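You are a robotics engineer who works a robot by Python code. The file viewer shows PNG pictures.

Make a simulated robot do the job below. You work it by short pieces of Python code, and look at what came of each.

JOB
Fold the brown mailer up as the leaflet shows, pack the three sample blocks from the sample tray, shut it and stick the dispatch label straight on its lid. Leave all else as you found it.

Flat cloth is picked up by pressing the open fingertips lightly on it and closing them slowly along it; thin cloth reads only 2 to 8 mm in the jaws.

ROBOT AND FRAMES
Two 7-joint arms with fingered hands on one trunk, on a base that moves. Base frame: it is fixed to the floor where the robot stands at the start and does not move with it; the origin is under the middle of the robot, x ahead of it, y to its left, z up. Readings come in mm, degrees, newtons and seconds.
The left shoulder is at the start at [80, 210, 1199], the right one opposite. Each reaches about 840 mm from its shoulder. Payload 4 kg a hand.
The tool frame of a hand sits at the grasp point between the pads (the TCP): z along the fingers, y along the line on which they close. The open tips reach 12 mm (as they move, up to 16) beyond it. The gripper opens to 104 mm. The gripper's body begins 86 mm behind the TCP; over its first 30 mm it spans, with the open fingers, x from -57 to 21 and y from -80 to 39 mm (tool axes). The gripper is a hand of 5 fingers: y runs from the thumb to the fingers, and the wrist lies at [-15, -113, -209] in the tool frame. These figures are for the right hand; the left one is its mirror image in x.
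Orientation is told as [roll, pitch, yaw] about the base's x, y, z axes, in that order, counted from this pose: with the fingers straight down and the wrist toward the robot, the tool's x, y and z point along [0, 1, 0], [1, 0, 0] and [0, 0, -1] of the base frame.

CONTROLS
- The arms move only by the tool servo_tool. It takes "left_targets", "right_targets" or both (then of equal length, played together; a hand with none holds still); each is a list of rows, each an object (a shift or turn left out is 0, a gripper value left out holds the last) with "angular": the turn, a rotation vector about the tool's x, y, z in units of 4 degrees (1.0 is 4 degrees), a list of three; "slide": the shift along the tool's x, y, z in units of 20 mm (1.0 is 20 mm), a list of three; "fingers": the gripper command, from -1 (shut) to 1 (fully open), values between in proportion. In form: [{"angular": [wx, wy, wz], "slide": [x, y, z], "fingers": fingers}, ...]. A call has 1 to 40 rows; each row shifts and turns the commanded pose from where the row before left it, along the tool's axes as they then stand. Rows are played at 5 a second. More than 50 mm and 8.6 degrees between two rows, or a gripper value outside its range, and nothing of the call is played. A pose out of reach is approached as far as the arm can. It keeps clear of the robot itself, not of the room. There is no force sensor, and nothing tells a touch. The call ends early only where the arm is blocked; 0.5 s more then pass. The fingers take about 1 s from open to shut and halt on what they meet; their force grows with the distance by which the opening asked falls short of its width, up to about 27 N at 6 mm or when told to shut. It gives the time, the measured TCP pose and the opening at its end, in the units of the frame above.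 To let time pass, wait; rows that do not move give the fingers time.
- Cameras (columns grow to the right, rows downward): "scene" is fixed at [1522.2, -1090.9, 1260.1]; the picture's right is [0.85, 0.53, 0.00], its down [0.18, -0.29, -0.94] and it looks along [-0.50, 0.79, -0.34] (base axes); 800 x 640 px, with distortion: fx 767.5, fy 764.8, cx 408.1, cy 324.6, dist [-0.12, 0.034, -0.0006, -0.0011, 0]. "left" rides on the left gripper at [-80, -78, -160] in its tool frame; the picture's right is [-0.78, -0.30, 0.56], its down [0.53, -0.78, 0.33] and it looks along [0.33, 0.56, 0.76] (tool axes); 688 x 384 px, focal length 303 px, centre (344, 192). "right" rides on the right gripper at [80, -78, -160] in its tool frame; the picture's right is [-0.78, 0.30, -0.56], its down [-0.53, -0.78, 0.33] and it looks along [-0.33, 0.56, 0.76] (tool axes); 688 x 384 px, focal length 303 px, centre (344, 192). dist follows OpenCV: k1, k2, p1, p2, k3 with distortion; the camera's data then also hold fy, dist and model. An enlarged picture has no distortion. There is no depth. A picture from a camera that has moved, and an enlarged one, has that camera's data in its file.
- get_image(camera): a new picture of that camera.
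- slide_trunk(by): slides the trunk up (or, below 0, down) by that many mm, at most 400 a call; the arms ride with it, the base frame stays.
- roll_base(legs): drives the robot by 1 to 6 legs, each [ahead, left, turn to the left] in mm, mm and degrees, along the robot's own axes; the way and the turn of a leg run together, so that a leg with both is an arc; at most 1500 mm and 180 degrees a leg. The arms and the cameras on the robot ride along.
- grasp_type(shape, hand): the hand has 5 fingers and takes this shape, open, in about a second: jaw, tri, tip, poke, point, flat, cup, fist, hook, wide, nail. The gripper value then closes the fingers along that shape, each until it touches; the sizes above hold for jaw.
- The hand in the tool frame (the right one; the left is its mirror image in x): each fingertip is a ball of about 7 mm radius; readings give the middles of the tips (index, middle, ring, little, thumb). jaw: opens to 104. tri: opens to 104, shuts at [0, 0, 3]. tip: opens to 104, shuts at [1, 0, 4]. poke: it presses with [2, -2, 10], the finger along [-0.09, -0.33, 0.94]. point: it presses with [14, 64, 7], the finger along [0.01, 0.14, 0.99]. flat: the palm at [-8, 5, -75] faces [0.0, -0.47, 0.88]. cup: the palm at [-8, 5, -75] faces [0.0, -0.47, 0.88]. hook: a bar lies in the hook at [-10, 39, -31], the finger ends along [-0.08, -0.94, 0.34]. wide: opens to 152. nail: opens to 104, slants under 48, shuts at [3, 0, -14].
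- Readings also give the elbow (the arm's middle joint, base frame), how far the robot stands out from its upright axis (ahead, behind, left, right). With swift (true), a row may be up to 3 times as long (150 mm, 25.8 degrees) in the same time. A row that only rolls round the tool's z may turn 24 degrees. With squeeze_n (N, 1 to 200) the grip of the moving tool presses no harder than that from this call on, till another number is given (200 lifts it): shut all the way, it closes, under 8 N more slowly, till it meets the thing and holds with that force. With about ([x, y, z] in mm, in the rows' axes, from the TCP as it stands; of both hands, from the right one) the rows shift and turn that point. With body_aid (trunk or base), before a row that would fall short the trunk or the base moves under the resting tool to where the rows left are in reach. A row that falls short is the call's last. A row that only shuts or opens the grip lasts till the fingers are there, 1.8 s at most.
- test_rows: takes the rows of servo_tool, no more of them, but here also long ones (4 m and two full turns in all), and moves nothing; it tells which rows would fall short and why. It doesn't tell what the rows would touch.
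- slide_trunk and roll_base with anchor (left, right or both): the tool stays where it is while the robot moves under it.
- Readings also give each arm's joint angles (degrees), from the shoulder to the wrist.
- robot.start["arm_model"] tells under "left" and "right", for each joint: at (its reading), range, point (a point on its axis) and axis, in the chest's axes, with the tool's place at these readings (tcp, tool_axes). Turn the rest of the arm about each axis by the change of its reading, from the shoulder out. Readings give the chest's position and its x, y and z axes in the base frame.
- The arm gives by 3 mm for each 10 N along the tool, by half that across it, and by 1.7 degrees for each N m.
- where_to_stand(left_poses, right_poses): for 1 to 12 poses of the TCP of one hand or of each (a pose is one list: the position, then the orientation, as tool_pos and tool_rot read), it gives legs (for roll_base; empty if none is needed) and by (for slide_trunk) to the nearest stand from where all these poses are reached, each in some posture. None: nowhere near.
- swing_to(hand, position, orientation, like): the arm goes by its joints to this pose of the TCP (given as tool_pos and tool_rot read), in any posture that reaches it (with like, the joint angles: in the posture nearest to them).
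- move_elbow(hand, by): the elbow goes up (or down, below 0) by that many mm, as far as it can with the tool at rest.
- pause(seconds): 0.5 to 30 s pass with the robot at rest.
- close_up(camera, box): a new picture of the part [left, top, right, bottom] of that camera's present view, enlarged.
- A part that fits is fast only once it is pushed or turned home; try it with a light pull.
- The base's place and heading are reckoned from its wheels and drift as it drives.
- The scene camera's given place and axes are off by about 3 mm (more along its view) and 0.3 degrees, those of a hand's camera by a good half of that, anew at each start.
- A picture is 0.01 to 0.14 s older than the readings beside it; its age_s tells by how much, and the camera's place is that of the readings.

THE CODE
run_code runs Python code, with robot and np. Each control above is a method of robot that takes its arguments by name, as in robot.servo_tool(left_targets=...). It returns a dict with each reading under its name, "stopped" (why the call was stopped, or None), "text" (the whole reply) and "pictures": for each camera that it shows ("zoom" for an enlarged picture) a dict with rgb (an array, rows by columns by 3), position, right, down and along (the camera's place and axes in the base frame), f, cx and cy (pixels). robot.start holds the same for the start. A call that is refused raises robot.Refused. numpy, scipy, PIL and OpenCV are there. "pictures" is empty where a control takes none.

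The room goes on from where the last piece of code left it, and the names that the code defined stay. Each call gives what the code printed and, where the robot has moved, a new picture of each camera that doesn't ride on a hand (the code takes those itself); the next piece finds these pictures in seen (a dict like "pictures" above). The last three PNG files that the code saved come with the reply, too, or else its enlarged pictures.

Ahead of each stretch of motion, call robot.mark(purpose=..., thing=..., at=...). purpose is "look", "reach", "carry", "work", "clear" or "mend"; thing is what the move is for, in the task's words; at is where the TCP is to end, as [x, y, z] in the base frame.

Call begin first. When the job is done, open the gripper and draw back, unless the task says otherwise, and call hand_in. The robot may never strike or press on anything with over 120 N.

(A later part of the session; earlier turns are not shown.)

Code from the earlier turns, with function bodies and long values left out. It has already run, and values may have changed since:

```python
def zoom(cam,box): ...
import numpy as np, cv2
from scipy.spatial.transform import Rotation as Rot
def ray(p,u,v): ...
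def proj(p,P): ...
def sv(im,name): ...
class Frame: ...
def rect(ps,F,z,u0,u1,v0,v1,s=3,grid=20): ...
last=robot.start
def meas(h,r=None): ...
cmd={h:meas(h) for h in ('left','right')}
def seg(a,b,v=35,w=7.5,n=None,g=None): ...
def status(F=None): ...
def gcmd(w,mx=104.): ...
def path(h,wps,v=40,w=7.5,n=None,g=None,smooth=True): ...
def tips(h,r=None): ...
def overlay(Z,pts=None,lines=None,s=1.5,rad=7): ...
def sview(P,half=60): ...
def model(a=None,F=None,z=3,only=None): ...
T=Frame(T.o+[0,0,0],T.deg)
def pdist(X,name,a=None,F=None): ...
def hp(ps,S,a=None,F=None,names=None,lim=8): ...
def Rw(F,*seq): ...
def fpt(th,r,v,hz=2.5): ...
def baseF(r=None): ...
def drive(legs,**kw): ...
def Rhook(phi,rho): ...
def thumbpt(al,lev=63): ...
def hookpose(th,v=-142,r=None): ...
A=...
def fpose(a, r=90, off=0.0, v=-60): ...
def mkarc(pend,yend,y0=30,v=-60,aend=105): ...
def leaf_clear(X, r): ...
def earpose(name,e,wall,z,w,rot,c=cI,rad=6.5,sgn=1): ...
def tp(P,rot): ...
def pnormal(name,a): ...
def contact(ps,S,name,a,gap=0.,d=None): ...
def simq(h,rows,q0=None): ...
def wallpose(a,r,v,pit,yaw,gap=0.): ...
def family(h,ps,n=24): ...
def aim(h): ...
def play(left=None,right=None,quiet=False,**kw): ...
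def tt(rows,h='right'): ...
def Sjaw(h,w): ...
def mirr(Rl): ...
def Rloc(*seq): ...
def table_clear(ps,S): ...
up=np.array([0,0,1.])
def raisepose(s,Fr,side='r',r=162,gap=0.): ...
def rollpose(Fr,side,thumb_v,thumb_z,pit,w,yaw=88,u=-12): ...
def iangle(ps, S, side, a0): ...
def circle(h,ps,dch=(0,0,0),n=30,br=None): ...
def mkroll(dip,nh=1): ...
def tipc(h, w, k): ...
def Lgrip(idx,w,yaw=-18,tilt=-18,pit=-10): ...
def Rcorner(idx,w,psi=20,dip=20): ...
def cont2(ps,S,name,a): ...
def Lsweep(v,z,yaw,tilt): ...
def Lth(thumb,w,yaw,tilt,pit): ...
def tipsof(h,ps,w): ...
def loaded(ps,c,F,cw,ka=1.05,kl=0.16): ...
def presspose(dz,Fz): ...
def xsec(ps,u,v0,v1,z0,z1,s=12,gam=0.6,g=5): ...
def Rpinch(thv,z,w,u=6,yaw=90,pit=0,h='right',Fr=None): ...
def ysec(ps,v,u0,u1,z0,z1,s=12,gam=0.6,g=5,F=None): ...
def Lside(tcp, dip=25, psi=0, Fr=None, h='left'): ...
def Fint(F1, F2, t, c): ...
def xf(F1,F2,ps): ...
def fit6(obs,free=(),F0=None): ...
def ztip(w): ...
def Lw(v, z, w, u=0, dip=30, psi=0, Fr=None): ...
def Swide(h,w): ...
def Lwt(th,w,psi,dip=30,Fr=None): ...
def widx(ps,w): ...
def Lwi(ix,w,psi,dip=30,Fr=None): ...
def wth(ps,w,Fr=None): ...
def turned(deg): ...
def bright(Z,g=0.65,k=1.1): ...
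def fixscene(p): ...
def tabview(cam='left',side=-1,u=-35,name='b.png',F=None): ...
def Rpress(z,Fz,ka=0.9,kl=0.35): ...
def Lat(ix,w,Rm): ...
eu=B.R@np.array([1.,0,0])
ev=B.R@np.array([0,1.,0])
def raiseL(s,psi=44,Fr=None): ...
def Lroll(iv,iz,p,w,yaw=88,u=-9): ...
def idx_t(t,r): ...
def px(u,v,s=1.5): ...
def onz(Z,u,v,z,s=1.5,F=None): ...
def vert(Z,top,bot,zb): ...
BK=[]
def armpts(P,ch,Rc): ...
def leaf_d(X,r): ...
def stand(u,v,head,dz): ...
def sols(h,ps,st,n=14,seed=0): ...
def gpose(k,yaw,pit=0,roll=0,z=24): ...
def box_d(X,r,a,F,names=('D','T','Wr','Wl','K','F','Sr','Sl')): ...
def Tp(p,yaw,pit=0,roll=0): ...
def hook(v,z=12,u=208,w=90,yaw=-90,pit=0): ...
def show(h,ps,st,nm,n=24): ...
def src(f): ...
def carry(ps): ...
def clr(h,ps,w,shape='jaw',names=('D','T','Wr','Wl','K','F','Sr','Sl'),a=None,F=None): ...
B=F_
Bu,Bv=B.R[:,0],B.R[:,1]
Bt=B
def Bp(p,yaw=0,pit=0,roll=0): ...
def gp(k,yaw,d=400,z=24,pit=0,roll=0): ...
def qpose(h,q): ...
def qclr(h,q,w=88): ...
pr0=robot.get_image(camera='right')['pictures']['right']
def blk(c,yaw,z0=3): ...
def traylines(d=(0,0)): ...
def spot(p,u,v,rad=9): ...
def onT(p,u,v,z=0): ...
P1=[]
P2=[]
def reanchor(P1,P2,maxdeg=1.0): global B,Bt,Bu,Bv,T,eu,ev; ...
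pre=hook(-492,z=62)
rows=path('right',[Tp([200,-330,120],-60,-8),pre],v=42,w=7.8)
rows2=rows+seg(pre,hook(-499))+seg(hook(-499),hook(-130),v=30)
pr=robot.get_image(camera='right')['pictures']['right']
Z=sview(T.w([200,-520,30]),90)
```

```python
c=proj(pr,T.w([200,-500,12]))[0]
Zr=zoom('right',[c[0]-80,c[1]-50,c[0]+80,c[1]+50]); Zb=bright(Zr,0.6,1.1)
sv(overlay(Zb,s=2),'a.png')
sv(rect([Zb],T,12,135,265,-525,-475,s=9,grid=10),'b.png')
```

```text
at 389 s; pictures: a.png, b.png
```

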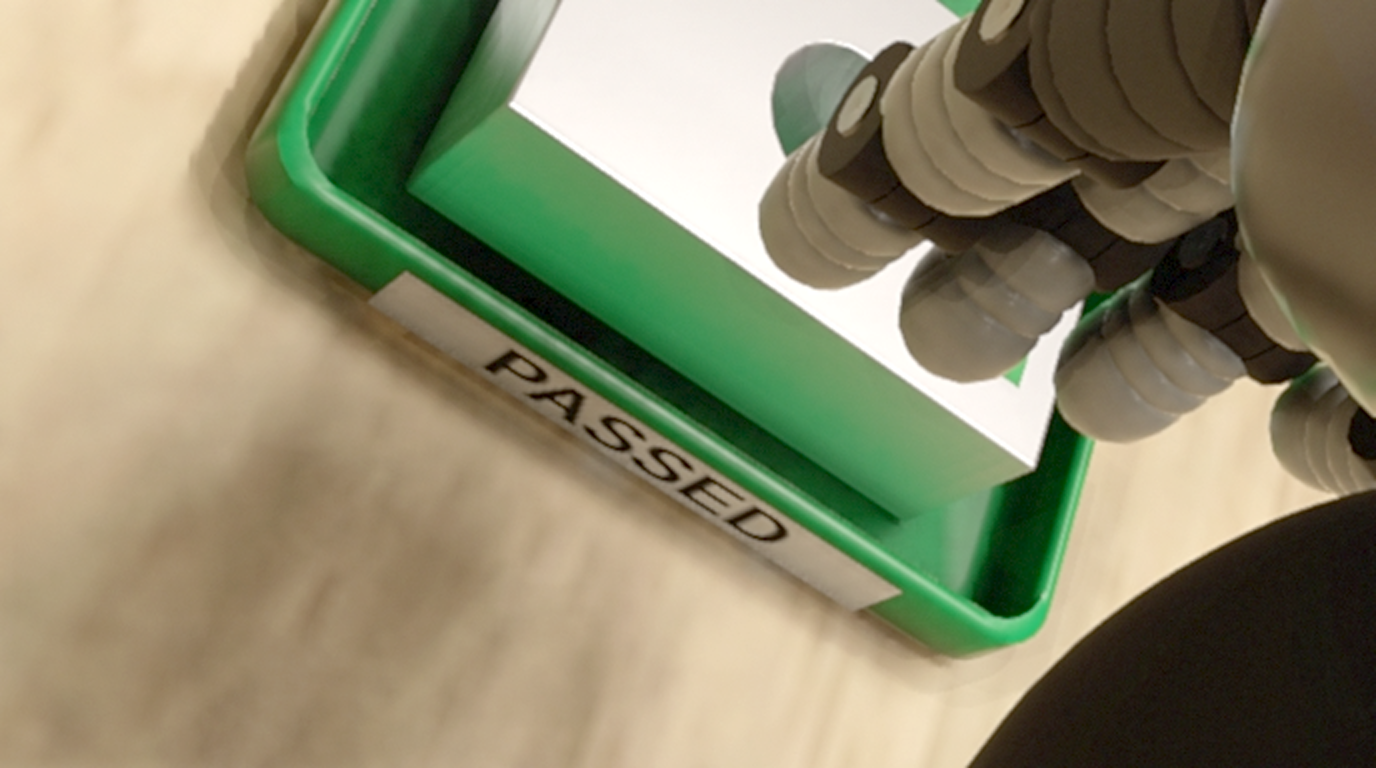

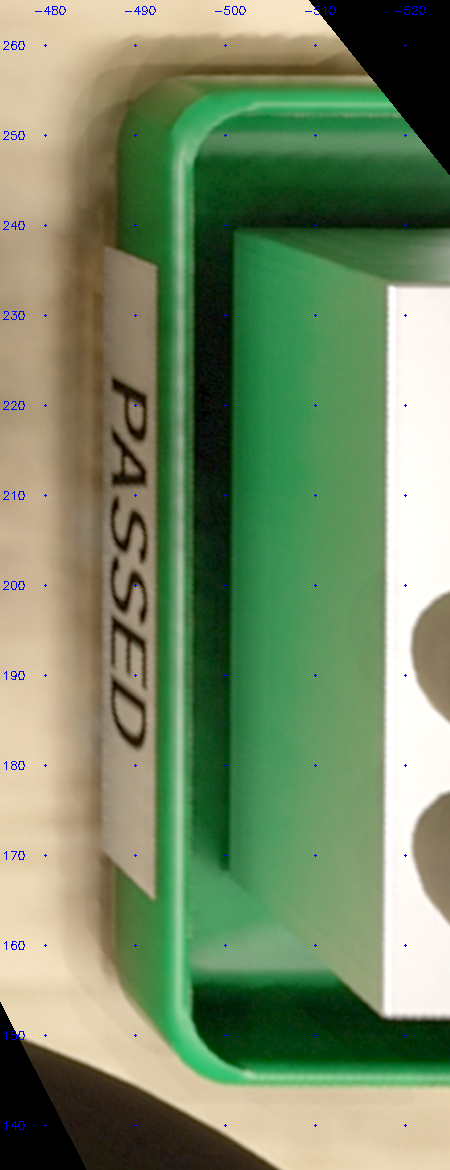

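```python
Rh=cmd['right'][1]
rows=[(T.w([210,-440.5,45]),Rh,None),(T.w([210.5,-440.5,29]),Rh,gcmd(90)),(T.w([210.5,-441,27.5]),Rh,1.0),(T.w([210.5,-442,27]),Rh,1.0),(T.w([210.5,-442,22]),Rh,1.0),(T.w([210.5,-442,17.5]),Rh,1.0)]
print(tt(rows))
robot.mark(purpose='reach',thing='sample tray',at=[float(x) for x in rows[-1][0]])
play(right=rows,quiet=True); status(T); print(T.l(tips('right')))
pr=robot.get_image(camera='right')['pictures']['right']; c=proj(pr,T.w([200,-520,12]))[0]
Zr=zoom('right',[c[0]-130,c[1]-80,c[0]+130,c[1]+80]); Zb=bright(Zr,0.7,1.05)
sv(overlay(Zb,lines=traylines(),s=2),'a.png')
Z=sview(T.w([200,-520,30]),90); sv(overlay(Z,lines=traylines()),'b.png')
```

```text
every row is in reach
left tcp [-294.6  448.9  212.8] err [ 2.7  0.2 -1. ] aerr 0.1 w 34.3 wide q [  91.   40.  -55.  128.   70. -105.  -18.] elb [-585.  413.  185.]
right tcp [ 210.9 -443.4   18.1] err [ 0.4 -1.4  0.6] aerr 0.7 w 99.1 jaw q [ 44.  58.  21.  26. -54. -68.  73.] elb [ -69. -189.  250.]
[[ 218.7 -502.    16. ]
 [ 199.2 -502.2   14.9]
 [ 184.  -502.    19.5]
 [ 167.2 -499.9   38.2]
 [ 210.6 -383.7   15.7]]
at 391 s; pictures: scene, a.png, b.png
```

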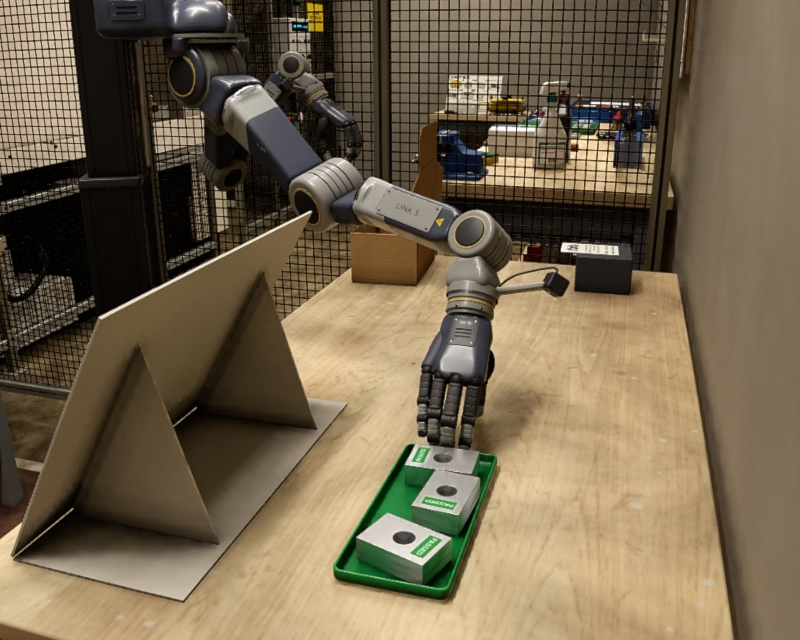

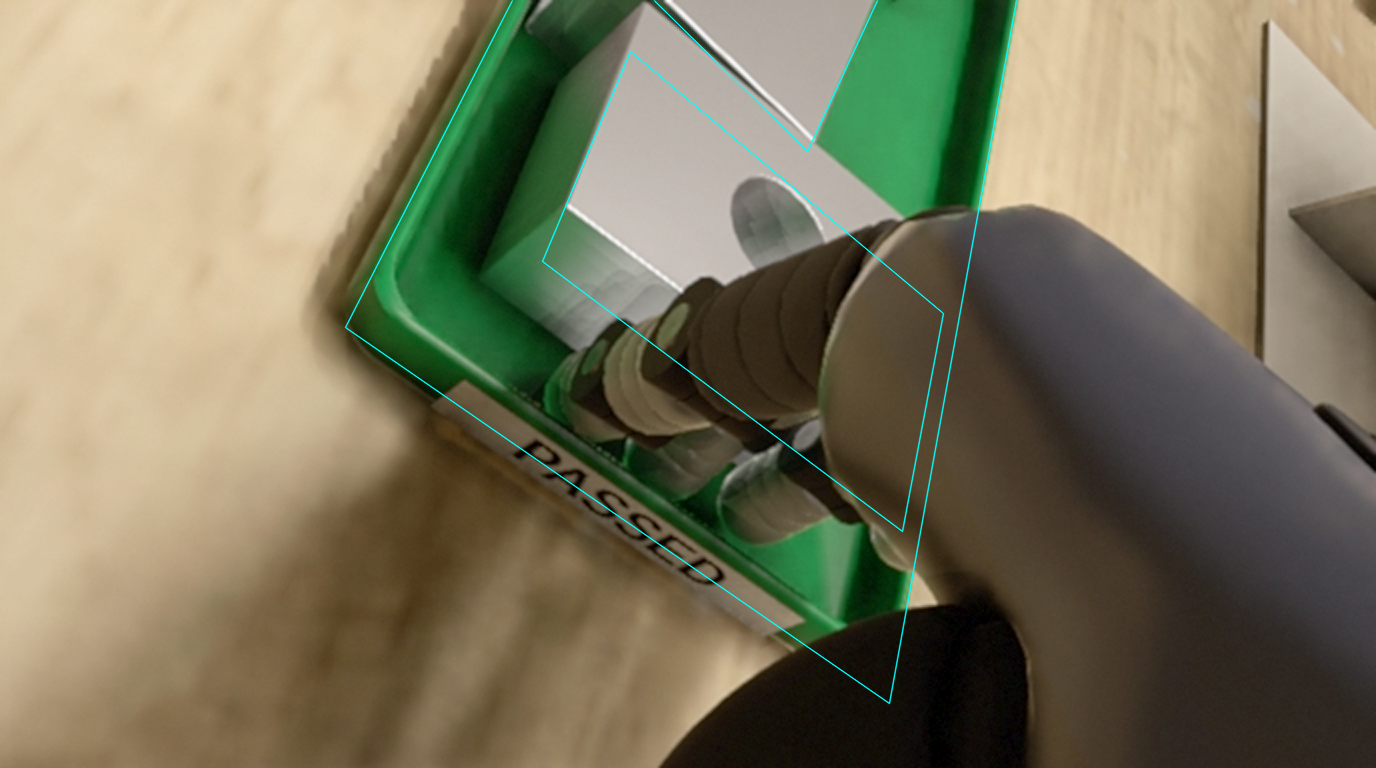

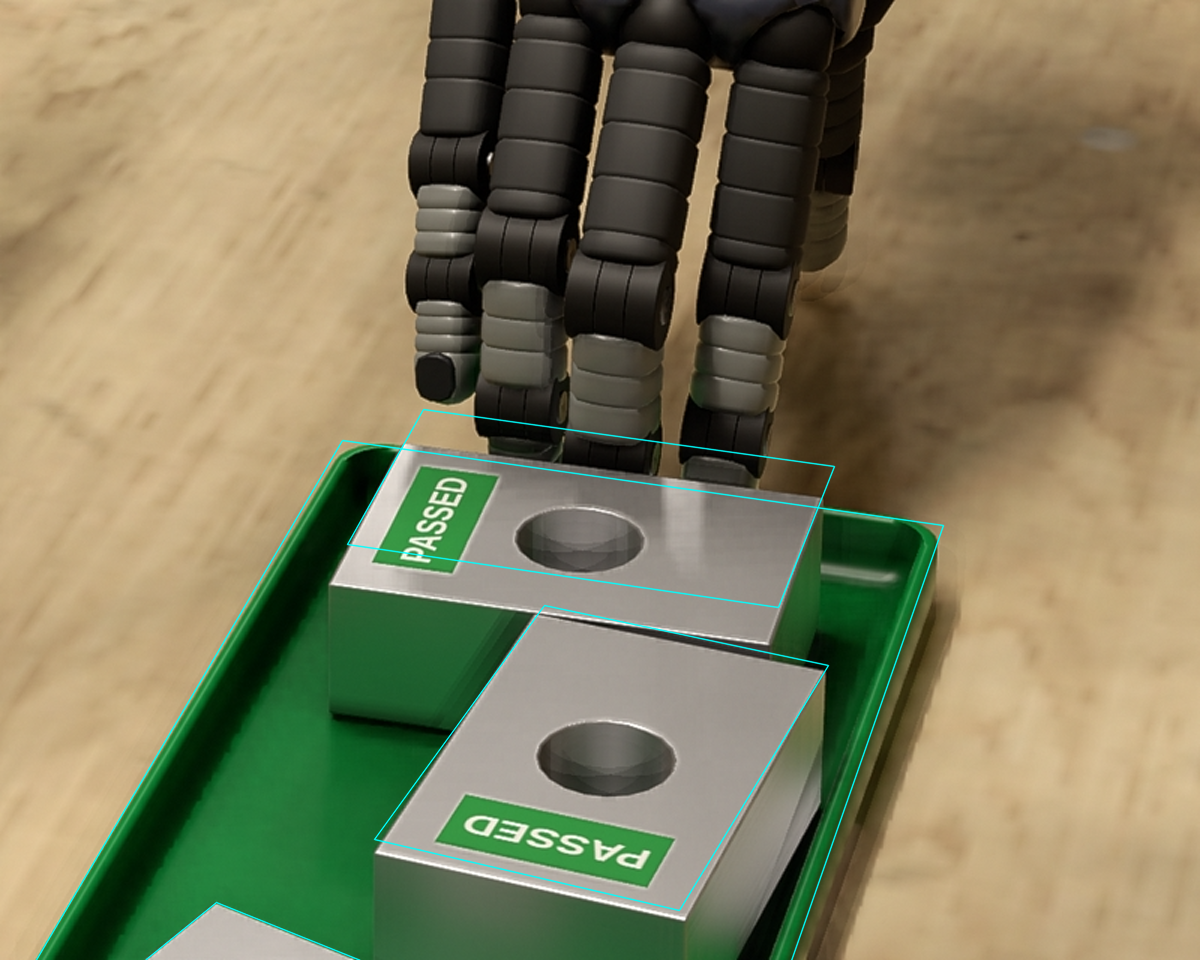

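```python
ds=[0,5,15,30,50,73,97,122,147,172,197,222,247,272,295,315,332,345,353,357]
rows=[(T.w([210.5,-442+d,15.3]),Rh,None) for d in ds]
print(tt(rows))
o=simq('right',rows); print([round(box_d(armpts(x[2],np.zeros(3),np.eye(3))[:,:3],armpts(x[2],np.zeros(3),np.eye(3))[:,3],A,B)) for x in o][-6:])
robot.mark(purpose='work',thing='sample tray',at=[float(x) for x in rows[-1][0]])
play(right=rows,quiet=True); status(T); print(T.l(tips('right')))
print(qclr('right',np.array(last['right_joint angles'])))
pr=robot.get_image(camera='right')['pictures']['right']
sv(overlay(pr,lines=traylines((0,355)),s=2),'a.png')
Z=sview(T.w([200,-260,20]),100); sv(overlay(Z,lines=traylines((0,355))),'b.png')
```

```text
every row is in reach
[51, 42, 35, 31, 29, 28]
left tcp [-295.5  448.7  214.5] err [ 1.8 -0.   0.7] aerr 0.1 w 34.3 wide q [  91.   40.  -55.  128.   70. -105.  -18.] elb [-586.  412.  188.]
right tcp [211.3 -86.6  16.3] err [ 0.8 -1.6  1. ] aerr 0.6 w 101.8 jaw q [  4.  52.  18.  36. -51. -95. 102.] elb [-99. -26. 225.]
[[ 216.7 -146.    14.4]
 [ 201.2 -146.4   12.9]
 [ 184.1 -146.    17.5]
 [ 167.6 -143.1   36.4]
 [ 211.   -26.9   13.9]]
(array([210., -87.,  18.]), 302, 48, 7)
at 396 s; pictures: scene, a.png, b.png
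```

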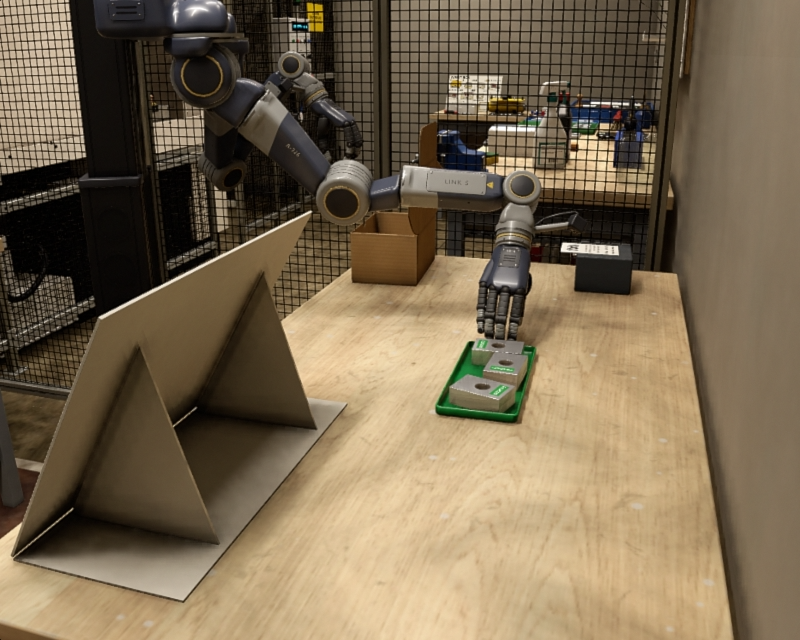

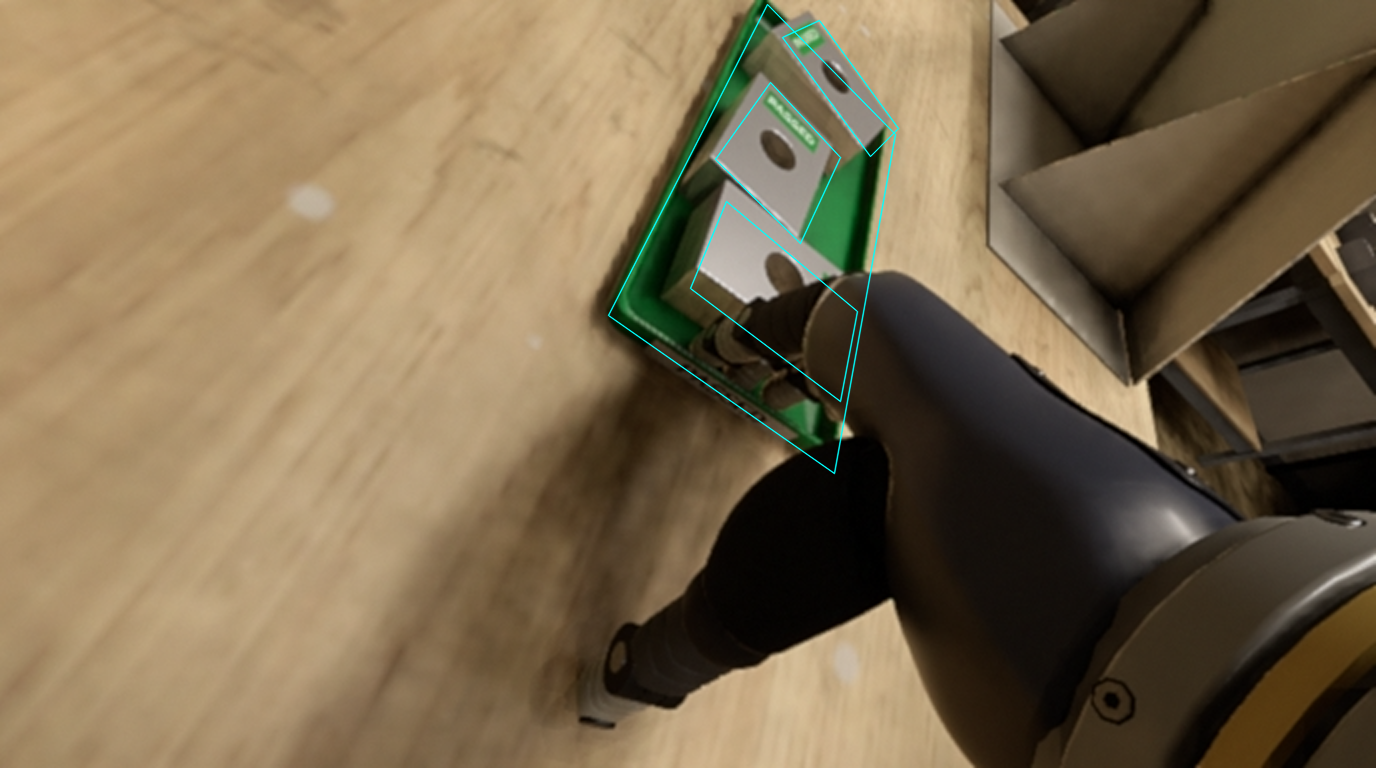

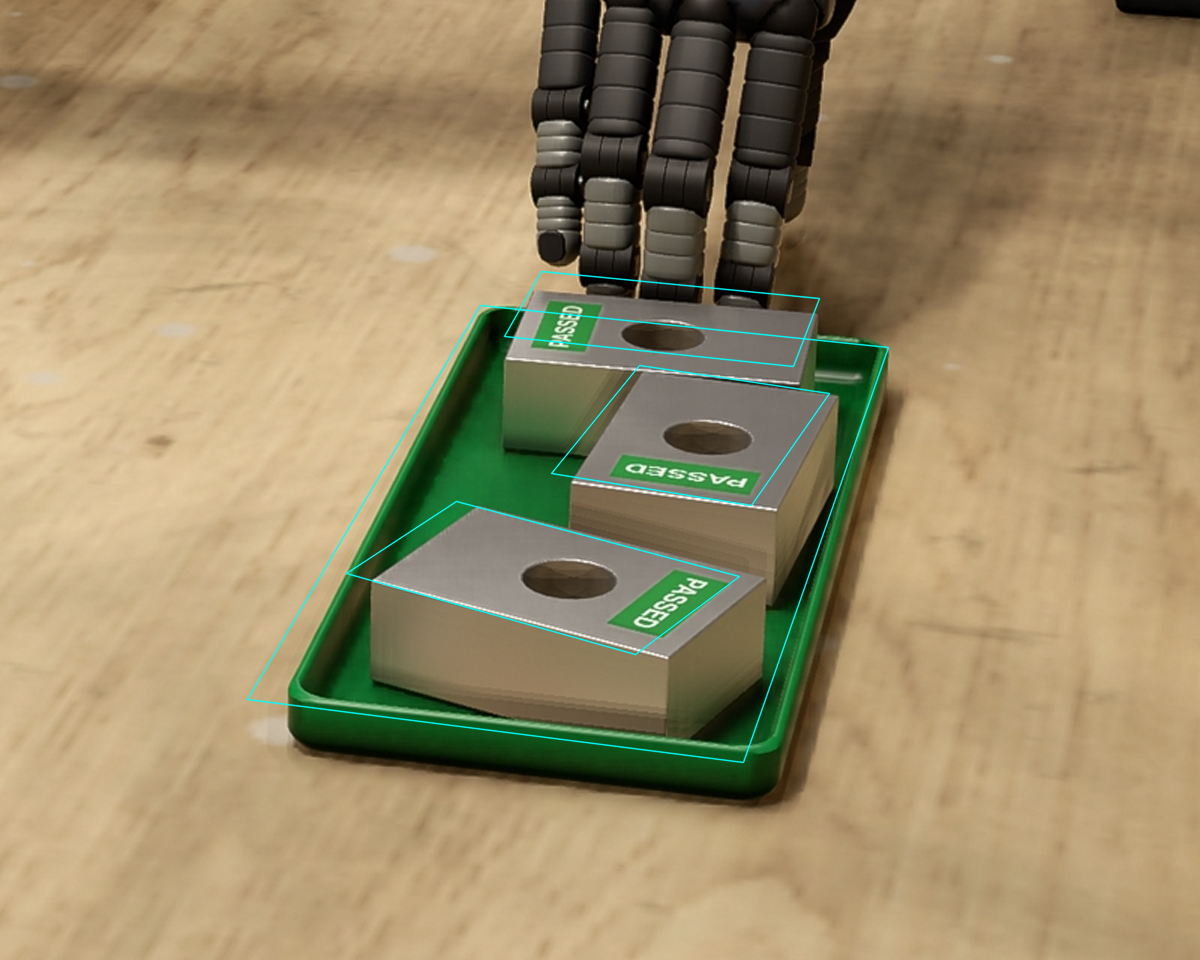

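```python
def blockfit(Z,pts,s=1.5,z=30):
    P=np.array([onz(Z,u,v,z,s) for u,v in pts]); c=P.mean(0); e1=(P[1]-P[0]+P[2]-P[3])/2; e2=(P[3]-P[0]+P[2]-P[1])/2
    if np.linalg.norm(e1)<np.linalg.norm(e2): e1,e2=e2,e1
    y1=np.degrees(np.arctan2(e1[1],e1[0])); y2=np.degrees(np.arctan2(e2[1],e2[0]))+90
    y1=(y1+90)%180-90; y2=y1+((y2-y1+90)%180-90); y=0.65*y1+0.35*y2
    print(c.round(1),'%.1f x %.1f yaw %.1f (%.1f %.1f)'%(np.linalg.norm(e1),np.linalg.norm(e2),y,y1,y2)); return (c,y)
BK0=list(BK)
BK=[blockfit(Z,p) for p in ([(535,292),(817,312),(800,386),(504,359)],[(642,375),(838,396),(776,508),(571,481)],[(477,507),(765,578),(668,657),(371,583)])]
def grasp(k,yaw=None,z=26.5,off=12):
    c,y=BK[k]; y=y if yaw is None else yaw; Rm=T.R@Rloc(('z',y)); return (T.w([c[0],c[1],z])+Rm[:,0]*off,Rm)
def lift(ps,dz,d=(0,0,0)): return (ps[0]+up*dz+np.array(d),ps[1])
g1=grasp(0)
c0=cmd['right']
rows=[(c0[0]+up*14-ev*0.0,Rh,None)]+path('right',[c0],n=1)[:0]
cm=cmd['right']; cmd['right']=rows[0][:2]
rows+=path('right',[(T.w([208,-100,62]),T.R@Rloc(('z',-80))),(T.w([204,-150,82]),T.R@Rloc(('z',-40))),lift(g1,42)],v=35,w=8,g=gcmd(88)); cmd['right']=cm
print(len(rows),tt(rows+seg(lift(g1,42),g1)))
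for x,o in zip(rows,simq('right',rows)):
    Ap=armpts(o[2],np.zeros(3),np.eye(3)); print(T.l(x[0]).round(),o[0].round(),round(leaf_d(Ap[:,:3],Ap[:,3])),round(box_d(Ap[:,:3],Ap[:,3],A,B)))
for u in (-12,-8,-4):
    for z in (145,105,65,27): print(u,z,clr('right',Bp([u,69,z]),84,names=('D','K','F','Il','Wl')),clr('right',Bp([u,-41,z]),84,names=('Ir',)))
```

```text
[ 204.2 -188.5   30. ] 74.4 x 50.5 yaw 3.1 (3.4 2.6)
[ 225.8 -252.2   30. ] 72.1 x 49.3 yaw 87.0 (86.3 88.5)
[ 208.8 -342.5   30. ] 73.9 x 49.7 yaw -16.2 (-16.0 -16.7)
13 every row is in reach
[210. -85.  29.] [  1.  52.  25.  39. -56. -95.  99.] 312 43
[209. -97.  55.] [ -3.  50.  31.  51. -61. -93.  85.] 322 41
[ 207. -107.   65.] [ -6.  48.  37.  58. -63. -88.  73.] 330 41
[ 207. -117.   69.] [ -9.  46.  43.  65. -62. -83.  62.] 322 45
[ 206. -126.   73.] [-10.  45.  47.  70. -60. -78.  51.] 304 51
[ 205. -136.   76.] [-11.  44.  50.  75. -56. -75.  40.] 285 59
[ 204. -146.   80.] [-11.  43.  53.  79. -51. -72.  28.] 266 68
[ 204. -153.   81.] [-11.  42.  55.  81. -45. -70.  16.] 250 76
[ 204. -157.   78.] [-10.  41.  57.  83. -38. -68.   5.] 237 85
[ 204. -162.   76.] [ -8.  41.  58.  84. -31. -68.  -6.] 224 94
[ 204. -167.   73.] [ -5.  40.  58.  84. -24. -69. -17.] 204 99
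[ 204. -172.   71.] [ -2.  40.  58.  83. -17. -71. -28.] 185 105
[ 204. -177.   68.] [  2.  41.  57.  81. -12. -74. -38.] 168 107
-12 145 {'D': 9, 'K': 38, 'F': 30, 'Il': 38, 'Wl': 29} {'Ir': 43}
-12 105 {'D': 8, 'K': 15, 'F': -1, 'Il': 17, 'Wl': 28} {'Ir': 18}
-12 65 {'D': 7, 'K': 7, 'F': -3, 'Il': 13, 'Wl': 31} {'Ir': 8}
-12 27 {'D': 24, 'K': 8, 'F': -4, 'Il': 9, 'Wl': 36} {'Ir': 5}
-8 145 {'D': 5, 'K': 36, 'F': 31, 'Il': 38, 'Wl': 25} {'Ir': 43}
-8 105 {'D': 4, 'K': 12, 'F': 3, 'Il': 17, 'Wl': 25} {'Ir': 18}
-8 65 {'D': 3, 'K': 3, 'F': 1, 'Il': 13, 'Wl': 27} {'Ir': 8}
-8 27 {'D': 20, 'K': 4, 'F': 0, 'Il': 9, 'Wl': 33} {'Ir': 5}
-4 145 {'D': 1, 'K': 34, 'F': 33, 'Il': 38, 'Wl': 23} {'Ir': 43}
-4 105 {'D': 0, 'K': 9, 'F': 7, 'Il': 17, 'Wl': 22} {'Ir': 18}
-4 65 {'D': -1, 'K': -1, 'F': 5, 'Il': 13, 'Wl': 24} {'Ir': 8}
-4 27 {'D': 17, 'K': 0, 'F': 4, 'Il': 9, 'Wl': 29} {'Ir': 5}
at 396 s; pictures: scene
```

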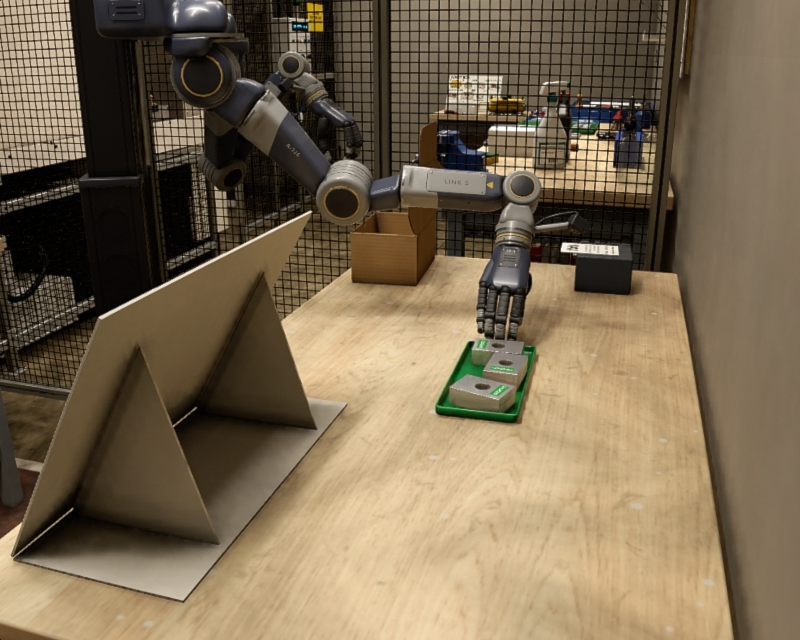

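```python
robot.mark(purpose='reach',thing='first sample block',at=[float(x) for x in g1[0]])
play(right=rows,quiet=True); status(T); print(T.l(tips('right')))
pr=robot.get_image(camera='right')['pictures']['right']; c=proj(pr,T.w([204,-200,30]))[0]
Zr=zoom('right',[c[0]-130,c[1]-80,c[0]+130,c[1]+80])
def blines(): return [l for c,y in BK if c is not None for l in blk(c,y)]
sv(overlay(bright(Zr,0.8,1),lines=blines(),pts=tips('right'),s=2),'a.png')
```

```text
left tcp [-295.4  448.8  214.5] err [1.9 0.  0.7] aerr 0.1 w 34.3 wide q [  91.   40.  -55.  128.   70. -105.  -18.] elb [-589.  412.  190.]
right tcp [ 205.3 -175.6   67.7] err [ 1.8  1.  -0.8] aerr 0.3 w 88.0 jaw q [ 25.  30.  19.  82.   3. -75. -20.] elb [-172. -109.  154.]
[[ 255.8 -166.5   64.4]
 [ 256.9 -183.7   64.7]
 [ 258.9 -199.8   68.2]
 [ 259.8 -216.6   84.4]
 [ 153.4 -178.8   63.9]]
at 399 s; pictures: scene, a.png
```

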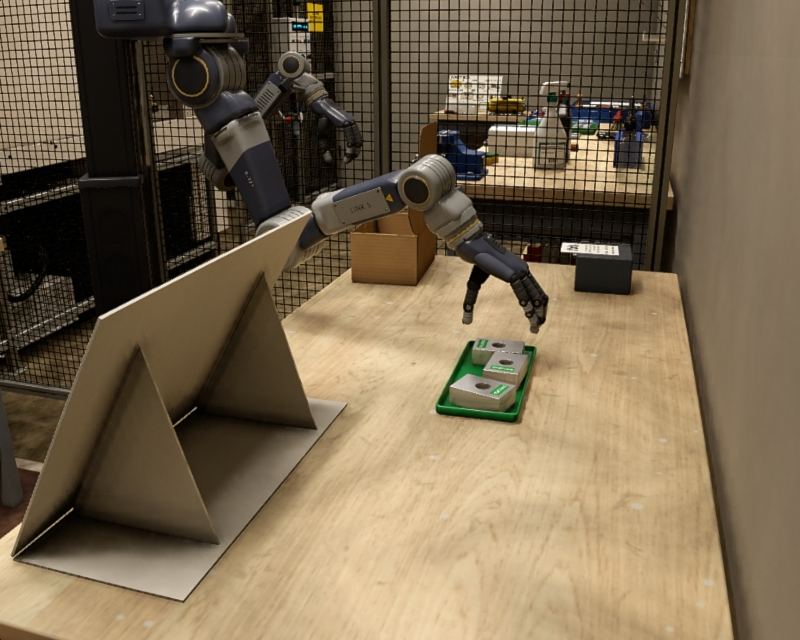

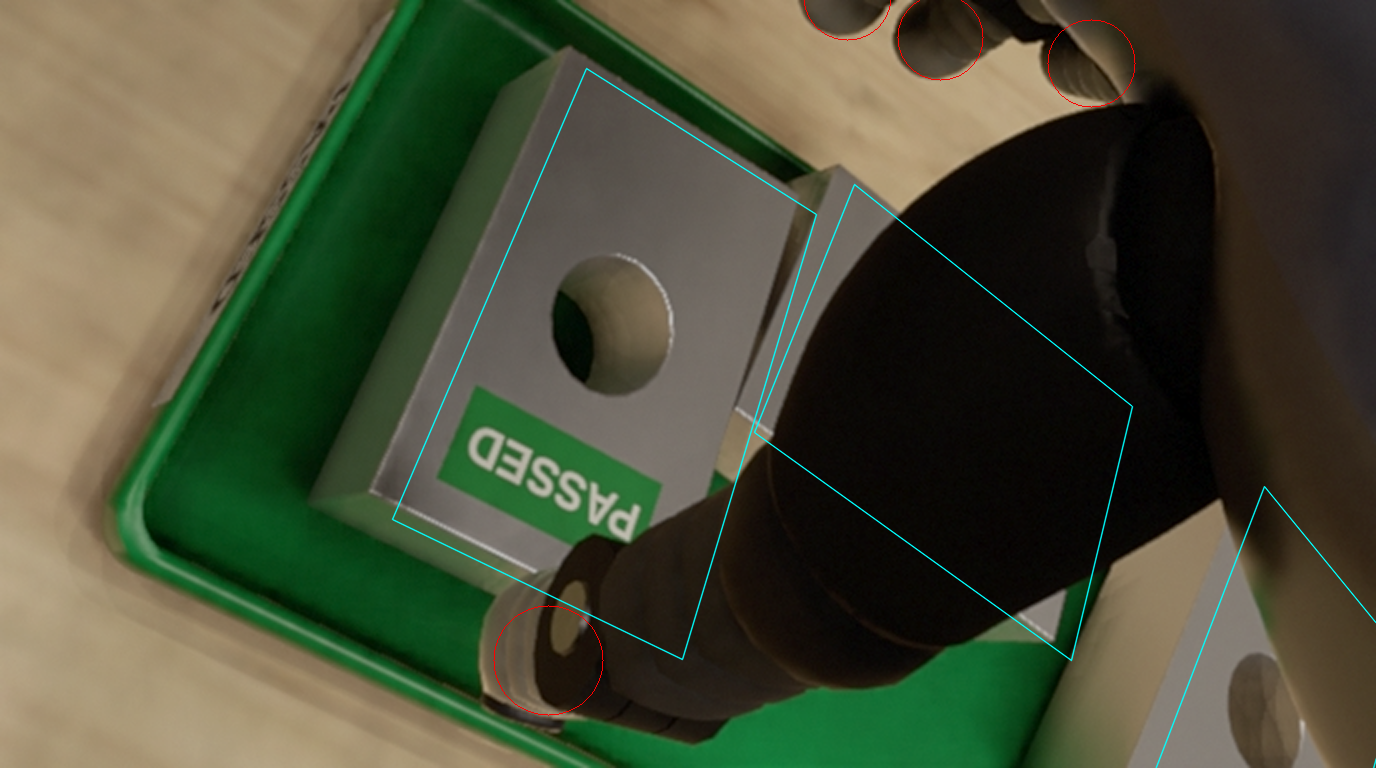

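```python
P=np.array([onz(Zr,u,v,30,2) for u,v in ((570,46),(799,201),(372,490),(612,324),(838,166),(735,408),(1055,642))]); print(P)
print(np.degrees(np.arctan2(*(P[0]-P[2])[[1,0]])),np.linalg.norm(P[0]-P[2]),np.linalg.norm(P[0]-P[1]),(P[1]+P[2])/2)
```

```text
[[ 241.5 -157.8   30. ]
 [ 242.7 -207.1   30. ]
 [ 167.7 -161.6   30. ]
 [ 205.5 -184.    30. ]
 [ 253.2 -212.    30. ]
 [ 204.8 -209.2   30. ]
 [ 200.5 -283.6   30. ]]
2.9422832488498485 73.84598519079942 49.27434178480279 [ 205.2 -184.4   30. ]
at 399 s; pictures: none, as the robot has not moved
```

```python
BK=[(np.array([205.3,-184.2,30]),2.9),(np.array([227,-248,30.]),86.7),(np.array([210,-338.3,30]),-16.3)]
g1=grasp(0,off=11); g1=(g1[0]-eu*1.2-ev*0.7+up*0.3,g1[1])
rows=[(*lift(g1,20),None),(*lift(g1,6),gcmd(86)),(*g1,None),(*g1,-1.0)]
play(right=rows,quiet=True,squeeze_n=18); status(T); print(T.l(tips('right')))
pr=robot.get_image(camera='right')['pictures']['right']; c=proj(pr,T.w([204,-190,30]))[0]
Zr=zoom('right',[c[0]-150,c[1]-95,c[0]+150,c[1]+95])
sv(overlay(bright(Zr,0.8,1),lines=blines(),s=2),'a.png')
Z=sview(T.w([200,-200,30]),70); sv(overlay(Z),'b.png')
```

```text
left tcp [-295.5  448.7  214.5] err [ 1.8 -0.   0.7] aerr 0.1 w 34.3 wide q [  91.   40.  -55.  128.   70. -105.  -18.] elb [-589.  412.  190.]
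right tcp [ 204.  -174.7   26.5] err [ 0.4 -0.8 -0.3] aerr 0.2 w 70.8 jaw q [ 24.  27.  19.  78.   4. -68. -21.] elb [-186. -110.  151.]
[[ 246.2 -166.2   22.4]
 [ 247.9 -183.3   22.4]
 [ 248.  -200.4   26.8]
 [ 246.  -216.3   38.6]
 [ 160.4 -177.2   24. ]]
at 401 s; pictures: scene, a.png, b.png
```

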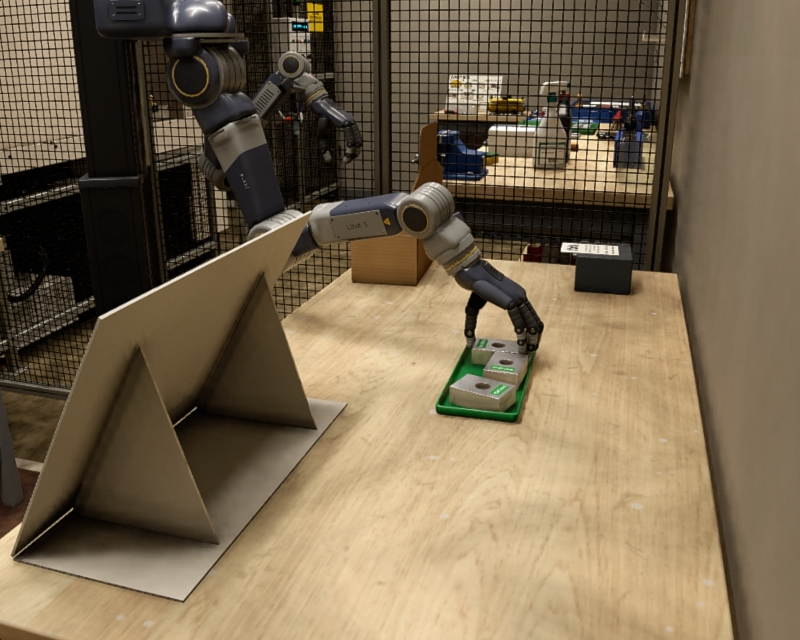

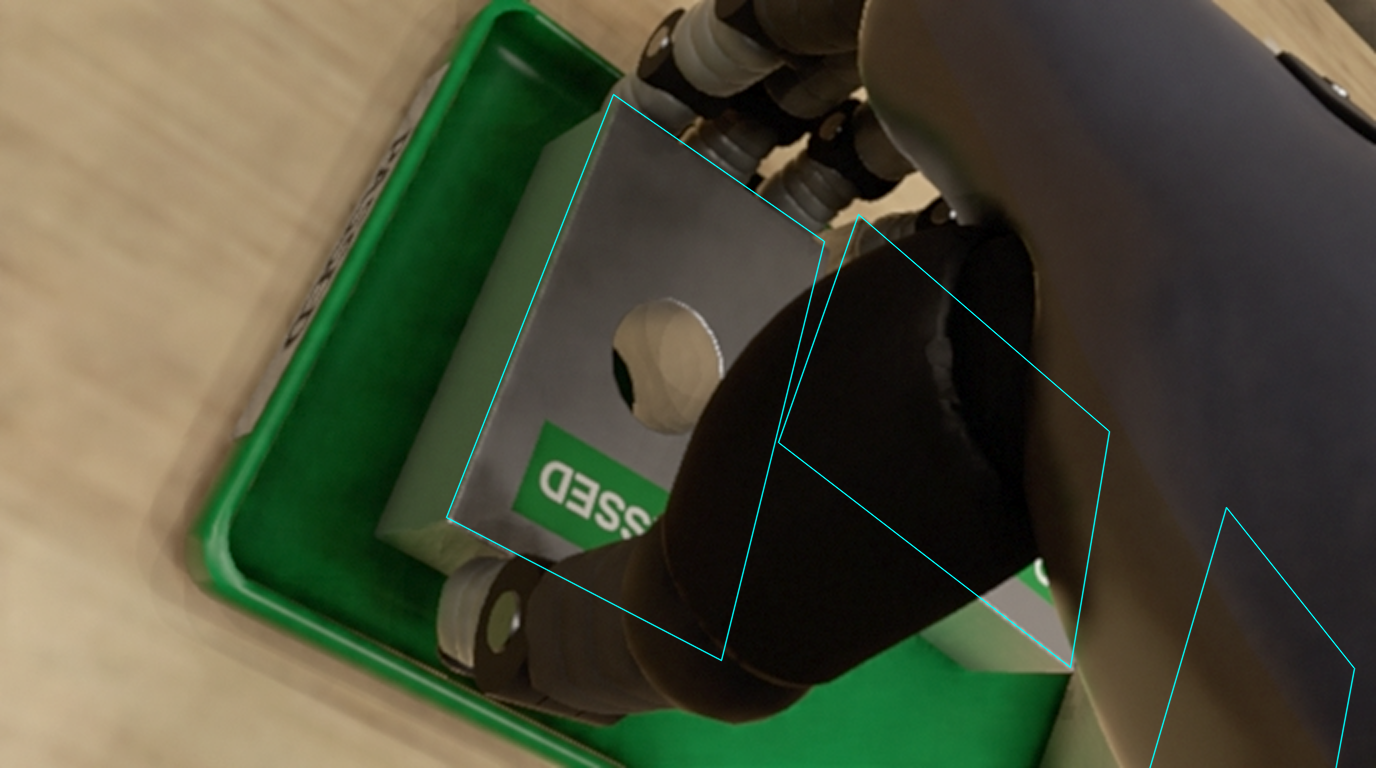

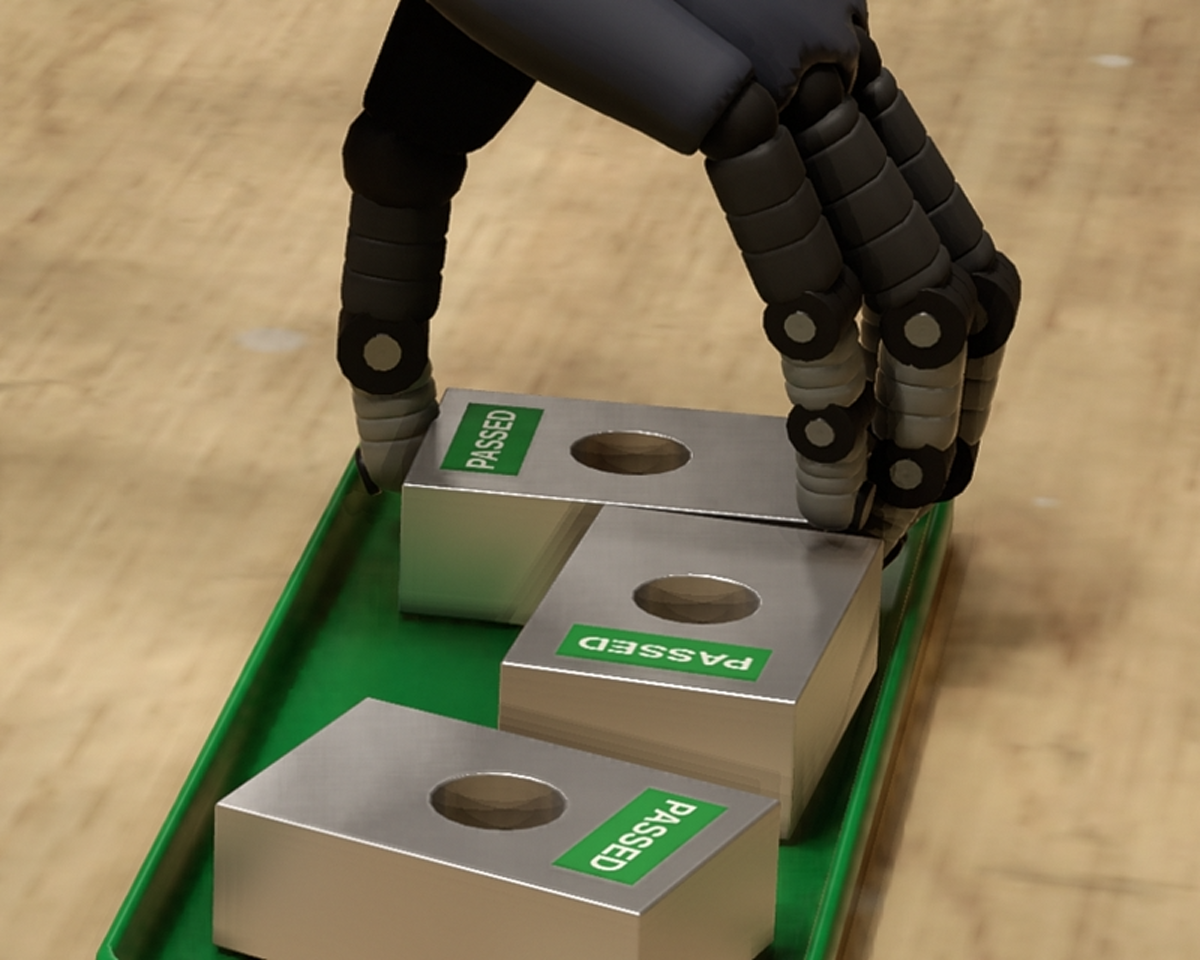

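```python
def held(k):
    p,Rm=meas('right'); c,y=BK[k]; return Rm.T@(T.w([c[0],c[1],16.5])-p), Rm.T@(T.R@Rot.from_euler('z',y,degrees=True).as_matrix())
Hc,HR=held(0); print(Hc,HR.round(2))
def blkpts(ps,Hc,HR): return np.array([ps[0]+ps[1]@(Hc+HR@np.array([a*37.2,b*24.6,c*13.5])) for a in (-1,0,1) for b in (-1,0,1) for c in (-1,1)])
def report(rows,w=72,h='right',withblk=True):
    for x,o in zip(rows,simq(h,rows)):
        Ap=armpts(o[2],np.zeros(3),np.eye(3)); hc=clr(h,x,w); n=min(hc,key=hc.get)
        bc=box_d(blkpts(x,Hc,HR),np.zeros(18),A,B) if withblk else 0
        print(T.l(x[0]).round(),o[0].round(),round(o[1]),'arm leaf %d box %d'%(leaf_d(Ap[:,:3],Ap[:,3]),box_d(Ap[:,:3],Ap[:,3],A,B)),'hand',n,hc[n],'blk %d'%bc)
def tobox(v,first):
    return first+[Tp([70,-95,85],-8),Tp([-70,-15,100],-18),Tp([-135,85,140],-14,-4),Bp([-26,(v-100)/2,152],-4,-4),Bp([-10,v,143],0)]
rows=path('right',tobox(68,[lift(cmd['right'],34,ev*5)]),v=36,w=7)
print(len(rows),tt(rows)); report(rows)
```

```text
[-9.5  0.8 10. ] [[-0.  1. -0.]
 [ 1.  0.  0.]
 [ 0.  0. -1.]]
21 every row is in reach
[ 203. -169.   61.] [ 24.  29.  18.  81.   3. -74. -19.] 0 arm leaf 173 box 176 hand Wr 194 blk 311
[ 174. -152.   66.] [ 20.  24.  18.  90.   1. -76. -13.] 0 arm leaf 182 box 175 hand Wr 164 blk 279
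[ 144. -136.   72.] [ 17.  18.  17.  98.  -1. -79.  -7.] 0 arm leaf 196 box 172 hand Wr 136 blk 248
[ 114. -119.   77.] [ 13.  13.  16. 105.  -4. -81.  -0.] 0 arm leaf 212 box 166 hand Wr 110 blk 218
[  84. -103.   82.] [  9.   8.  15. 111.  -7. -83.   7.] 0 arm leaf 226 box 142 hand Wr 89 blk 190
[ 54. -86.  87.] [  5.   4.  13. 117. -11. -85.  14.] 0 arm leaf 243 box 122 hand Wr 74 blk 164
[ 24. -69.  90.] [  2.  -1.   9. 122. -16. -88.  23.] 0 arm leaf 264 box 108 hand Wr 66 blk 143
[ -6. -52.  93.] [ -2.  -5.   5. 126. -21. -91.  31.] 0 arm leaf 273 box 100 hand Wr 69 blk 127
[-36. -35.  96.] [ -5.  -8.  -2. 129. -27. -95.  40.] 0 arm leaf 272 box 101 hand Wr 82 blk 117
[-65. -18. 100.] [  -6.  -10.  -11.  131.  -34. -100.   48.] 0 arm leaf 270 box 110 hand Wr 83 blk 109
[-85.   8. 109.] [  -7.   -7.  -20.  131.  -40. -105.   53.] 0 arm leaf 263 box 119 hand Wr 66 blk 87
[-103.   36.  120.] [  -9.   -3.  -29.  130.  -44. -112.   57.] 0 arm leaf 256 box 132 hand Wr 54 blk 69
[-121.   63.  131.] [ -19.    3.  -29.  128.  -46. -115.   62.] 21 arm leaf 257 box 146 hand Wr 57 blk 64
[-134.   92.  141.] [ -44.    8.  -11.  124.  -50. -115.   62.] 36 arm leaf 279 box 151 hand Sr 53 blk 38
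[-131.  126.  143.] [ -62.   13.   10.  119.  -52. -115.   58.] 17 arm leaf 310 box 144 hand Sr 32 blk 13
[-128.  161.  146.] [ -71.   19.   20.  113.  -54. -114.   55.] 0 arm leaf 343 box 139 hand F 29 blk 15
[-125.  195.  148.] [ -76.   25.   27.  107.  -56. -109.   52.] 0 arm leaf 367 box 133 hand F 30 blk 17
[-121.  229.  151.] [ -79.   31.   31.  101.  -58. -104.   50.] 0 arm leaf 373 box 127 hand F 32 blk 20
[-118.  264.  150.] [-79.  36.  35.  94. -59. -99.  49.] 0 arm leaf 373 box 119 hand D 26 blk 22
[-114.  298.  147.] [-78.  42.  38.  86. -60. -95.  48.] 0 arm leaf 373 box 108 hand D 18 blk 24
[-110.  332.  143.] [-77.  48.  40.  78. -61. -91.  49.] 0 arm leaf 373 box 97 hand D 10 blk 26
at 401 s; pictures: scene
```

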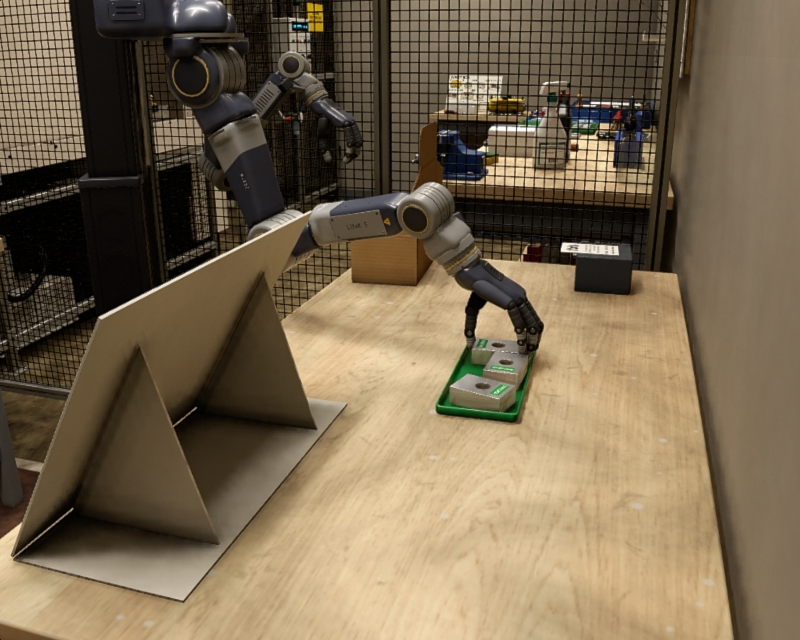

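```python
def tobox(v,first):
    return first+[Tp([70,-95,85],-8),Tp([-62,-15,103],-18,-5,3),Tp([-125,85,146],-16,-10,8),Bp([-24,(v-100)/2,156],-5,-6,6),Bp([-10,v,143],0)]
rows=path('right',tobox(67,[lift(cmd['right'],34,ev*5)]),v=36,w=7)
rows=[(*lift(cmd['right'],12,ev*3),None)]+rows
t_=tt(rows); print(len(rows),t_); report(rows[9:])
if t_.startswith('every'):
    robot.mark(purpose='carry',thing='first sample block',at=[float(x) for x in B.w([-8,67,27])])
    play(right=rows,quiet=True); status(B); print(B.l(tips('right')))
    pr=robot.get_image(camera='right')['pictures']['right']
    def heldlines():
        ps=meas('right'); return [[ps[0]+ps[1]@(Hc+HR@np.array([a*37.2,b*24.6,13.5])) for a,b in ((1,1),(1,-1),(-1,-1),(-1,1))]]
    sv(overlay(bright(pr,0.8,1),lines=model(only=['F','K','Sr','Sl','D','base'])+heldlines(),s=2),'a.png')
    Z=sview(B.w([0,0,130]),100); sv(overlay(bright(Z,0.8,1),lines=model(only=['F','K','Sr','Sl','D'])),'b.png')
```

```text
21 every row is in reach
[-44. -26. 101.] [ -6. -13.  -7. 132. -33. -90.  47.] 0 arm leaf 276 box 109 hand Wr 89 blk 109
[-69.  -3. 108.] [ -6. -14. -17. 133. -41. -94.  55.] 0 arm leaf 273 box 121 hand Wr 76 blk 92
[-87.  25. 120.] [  -6.  -11.  -29.  132.  -47. -100.   60.] 0 arm leaf 267 box 133 hand Wr 58 blk 66
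[-105.   54.  133.] [  -4.   -7.  -41.  131.  -52. -106.   65.] 0 arm leaf 259 box 148 hand Wr 50 blk 55
[-123.   82.  145.] [  -8.   -0.  -48.  128.  -54. -115.   70.] 0 arm leaf 252 box 151 hand Wr 56 blk 44
[-124.  117.  148.] [ -23.    8.  -35.  124.  -50. -115.   70.] 11 arm leaf 264 box 145 hand Sr 34 blk 18
[-122.  153.  150.] [ -38.   13.  -20.  118.  -47. -115.   68.] 5 arm leaf 290 box 142 hand F 29 blk 15
[-120.  189.  152.] [ -49.   18.   -7.  113.  -47. -113.   65.] 0 arm leaf 319 box 141 hand F 32 blk 16
[-119.  225.  155.] [ -58.   23.    4.  107.  -47. -109.   61.] 0 arm leaf 350 box 133 hand D 33 blk 20
[-116.  260.  154.] [ -65.   29.   13.   99.  -48. -105.   58.] 0 arm leaf 370 box 123 hand D 26 blk 22
[-113.  296.  148.] [ -68.   36.   21.   89.  -51. -101.   54.] 0 arm leaf 373 box 110 hand D 18 blk 25
[-110.  331.  143.] [-70.  44.  27.  78. -53. -96.  52.] 0 arm leaf 373 box 97 hand D 10 blk 27
left tcp [-187.8  198.8  213.6] err [ 0.9  0.9 -0.2] aerr 0.1 w 34.3 wide q [  91.   40.  -55.  128.   70. -105.  -18.] elb [-481.  183.  187.]
right tcp [ -7.   66.8 142.8] err [ 3.  -0.2 -0.2] aerr 0.2 w 67.7 jaw q [ -44.   42.  -13.   79.  -29. -108.   65.] elb [-158. -199.  191.]
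[[ 35.7  72.9 138.7]
 [ 36.4  55.8 138.7]
 [ 35.6  38.7 143. ]
 [ 32.6  22.9 154.8]
 [-49.4  67.3 139.9]]
at 407 s; pictures: scene, a.png, b.png
```

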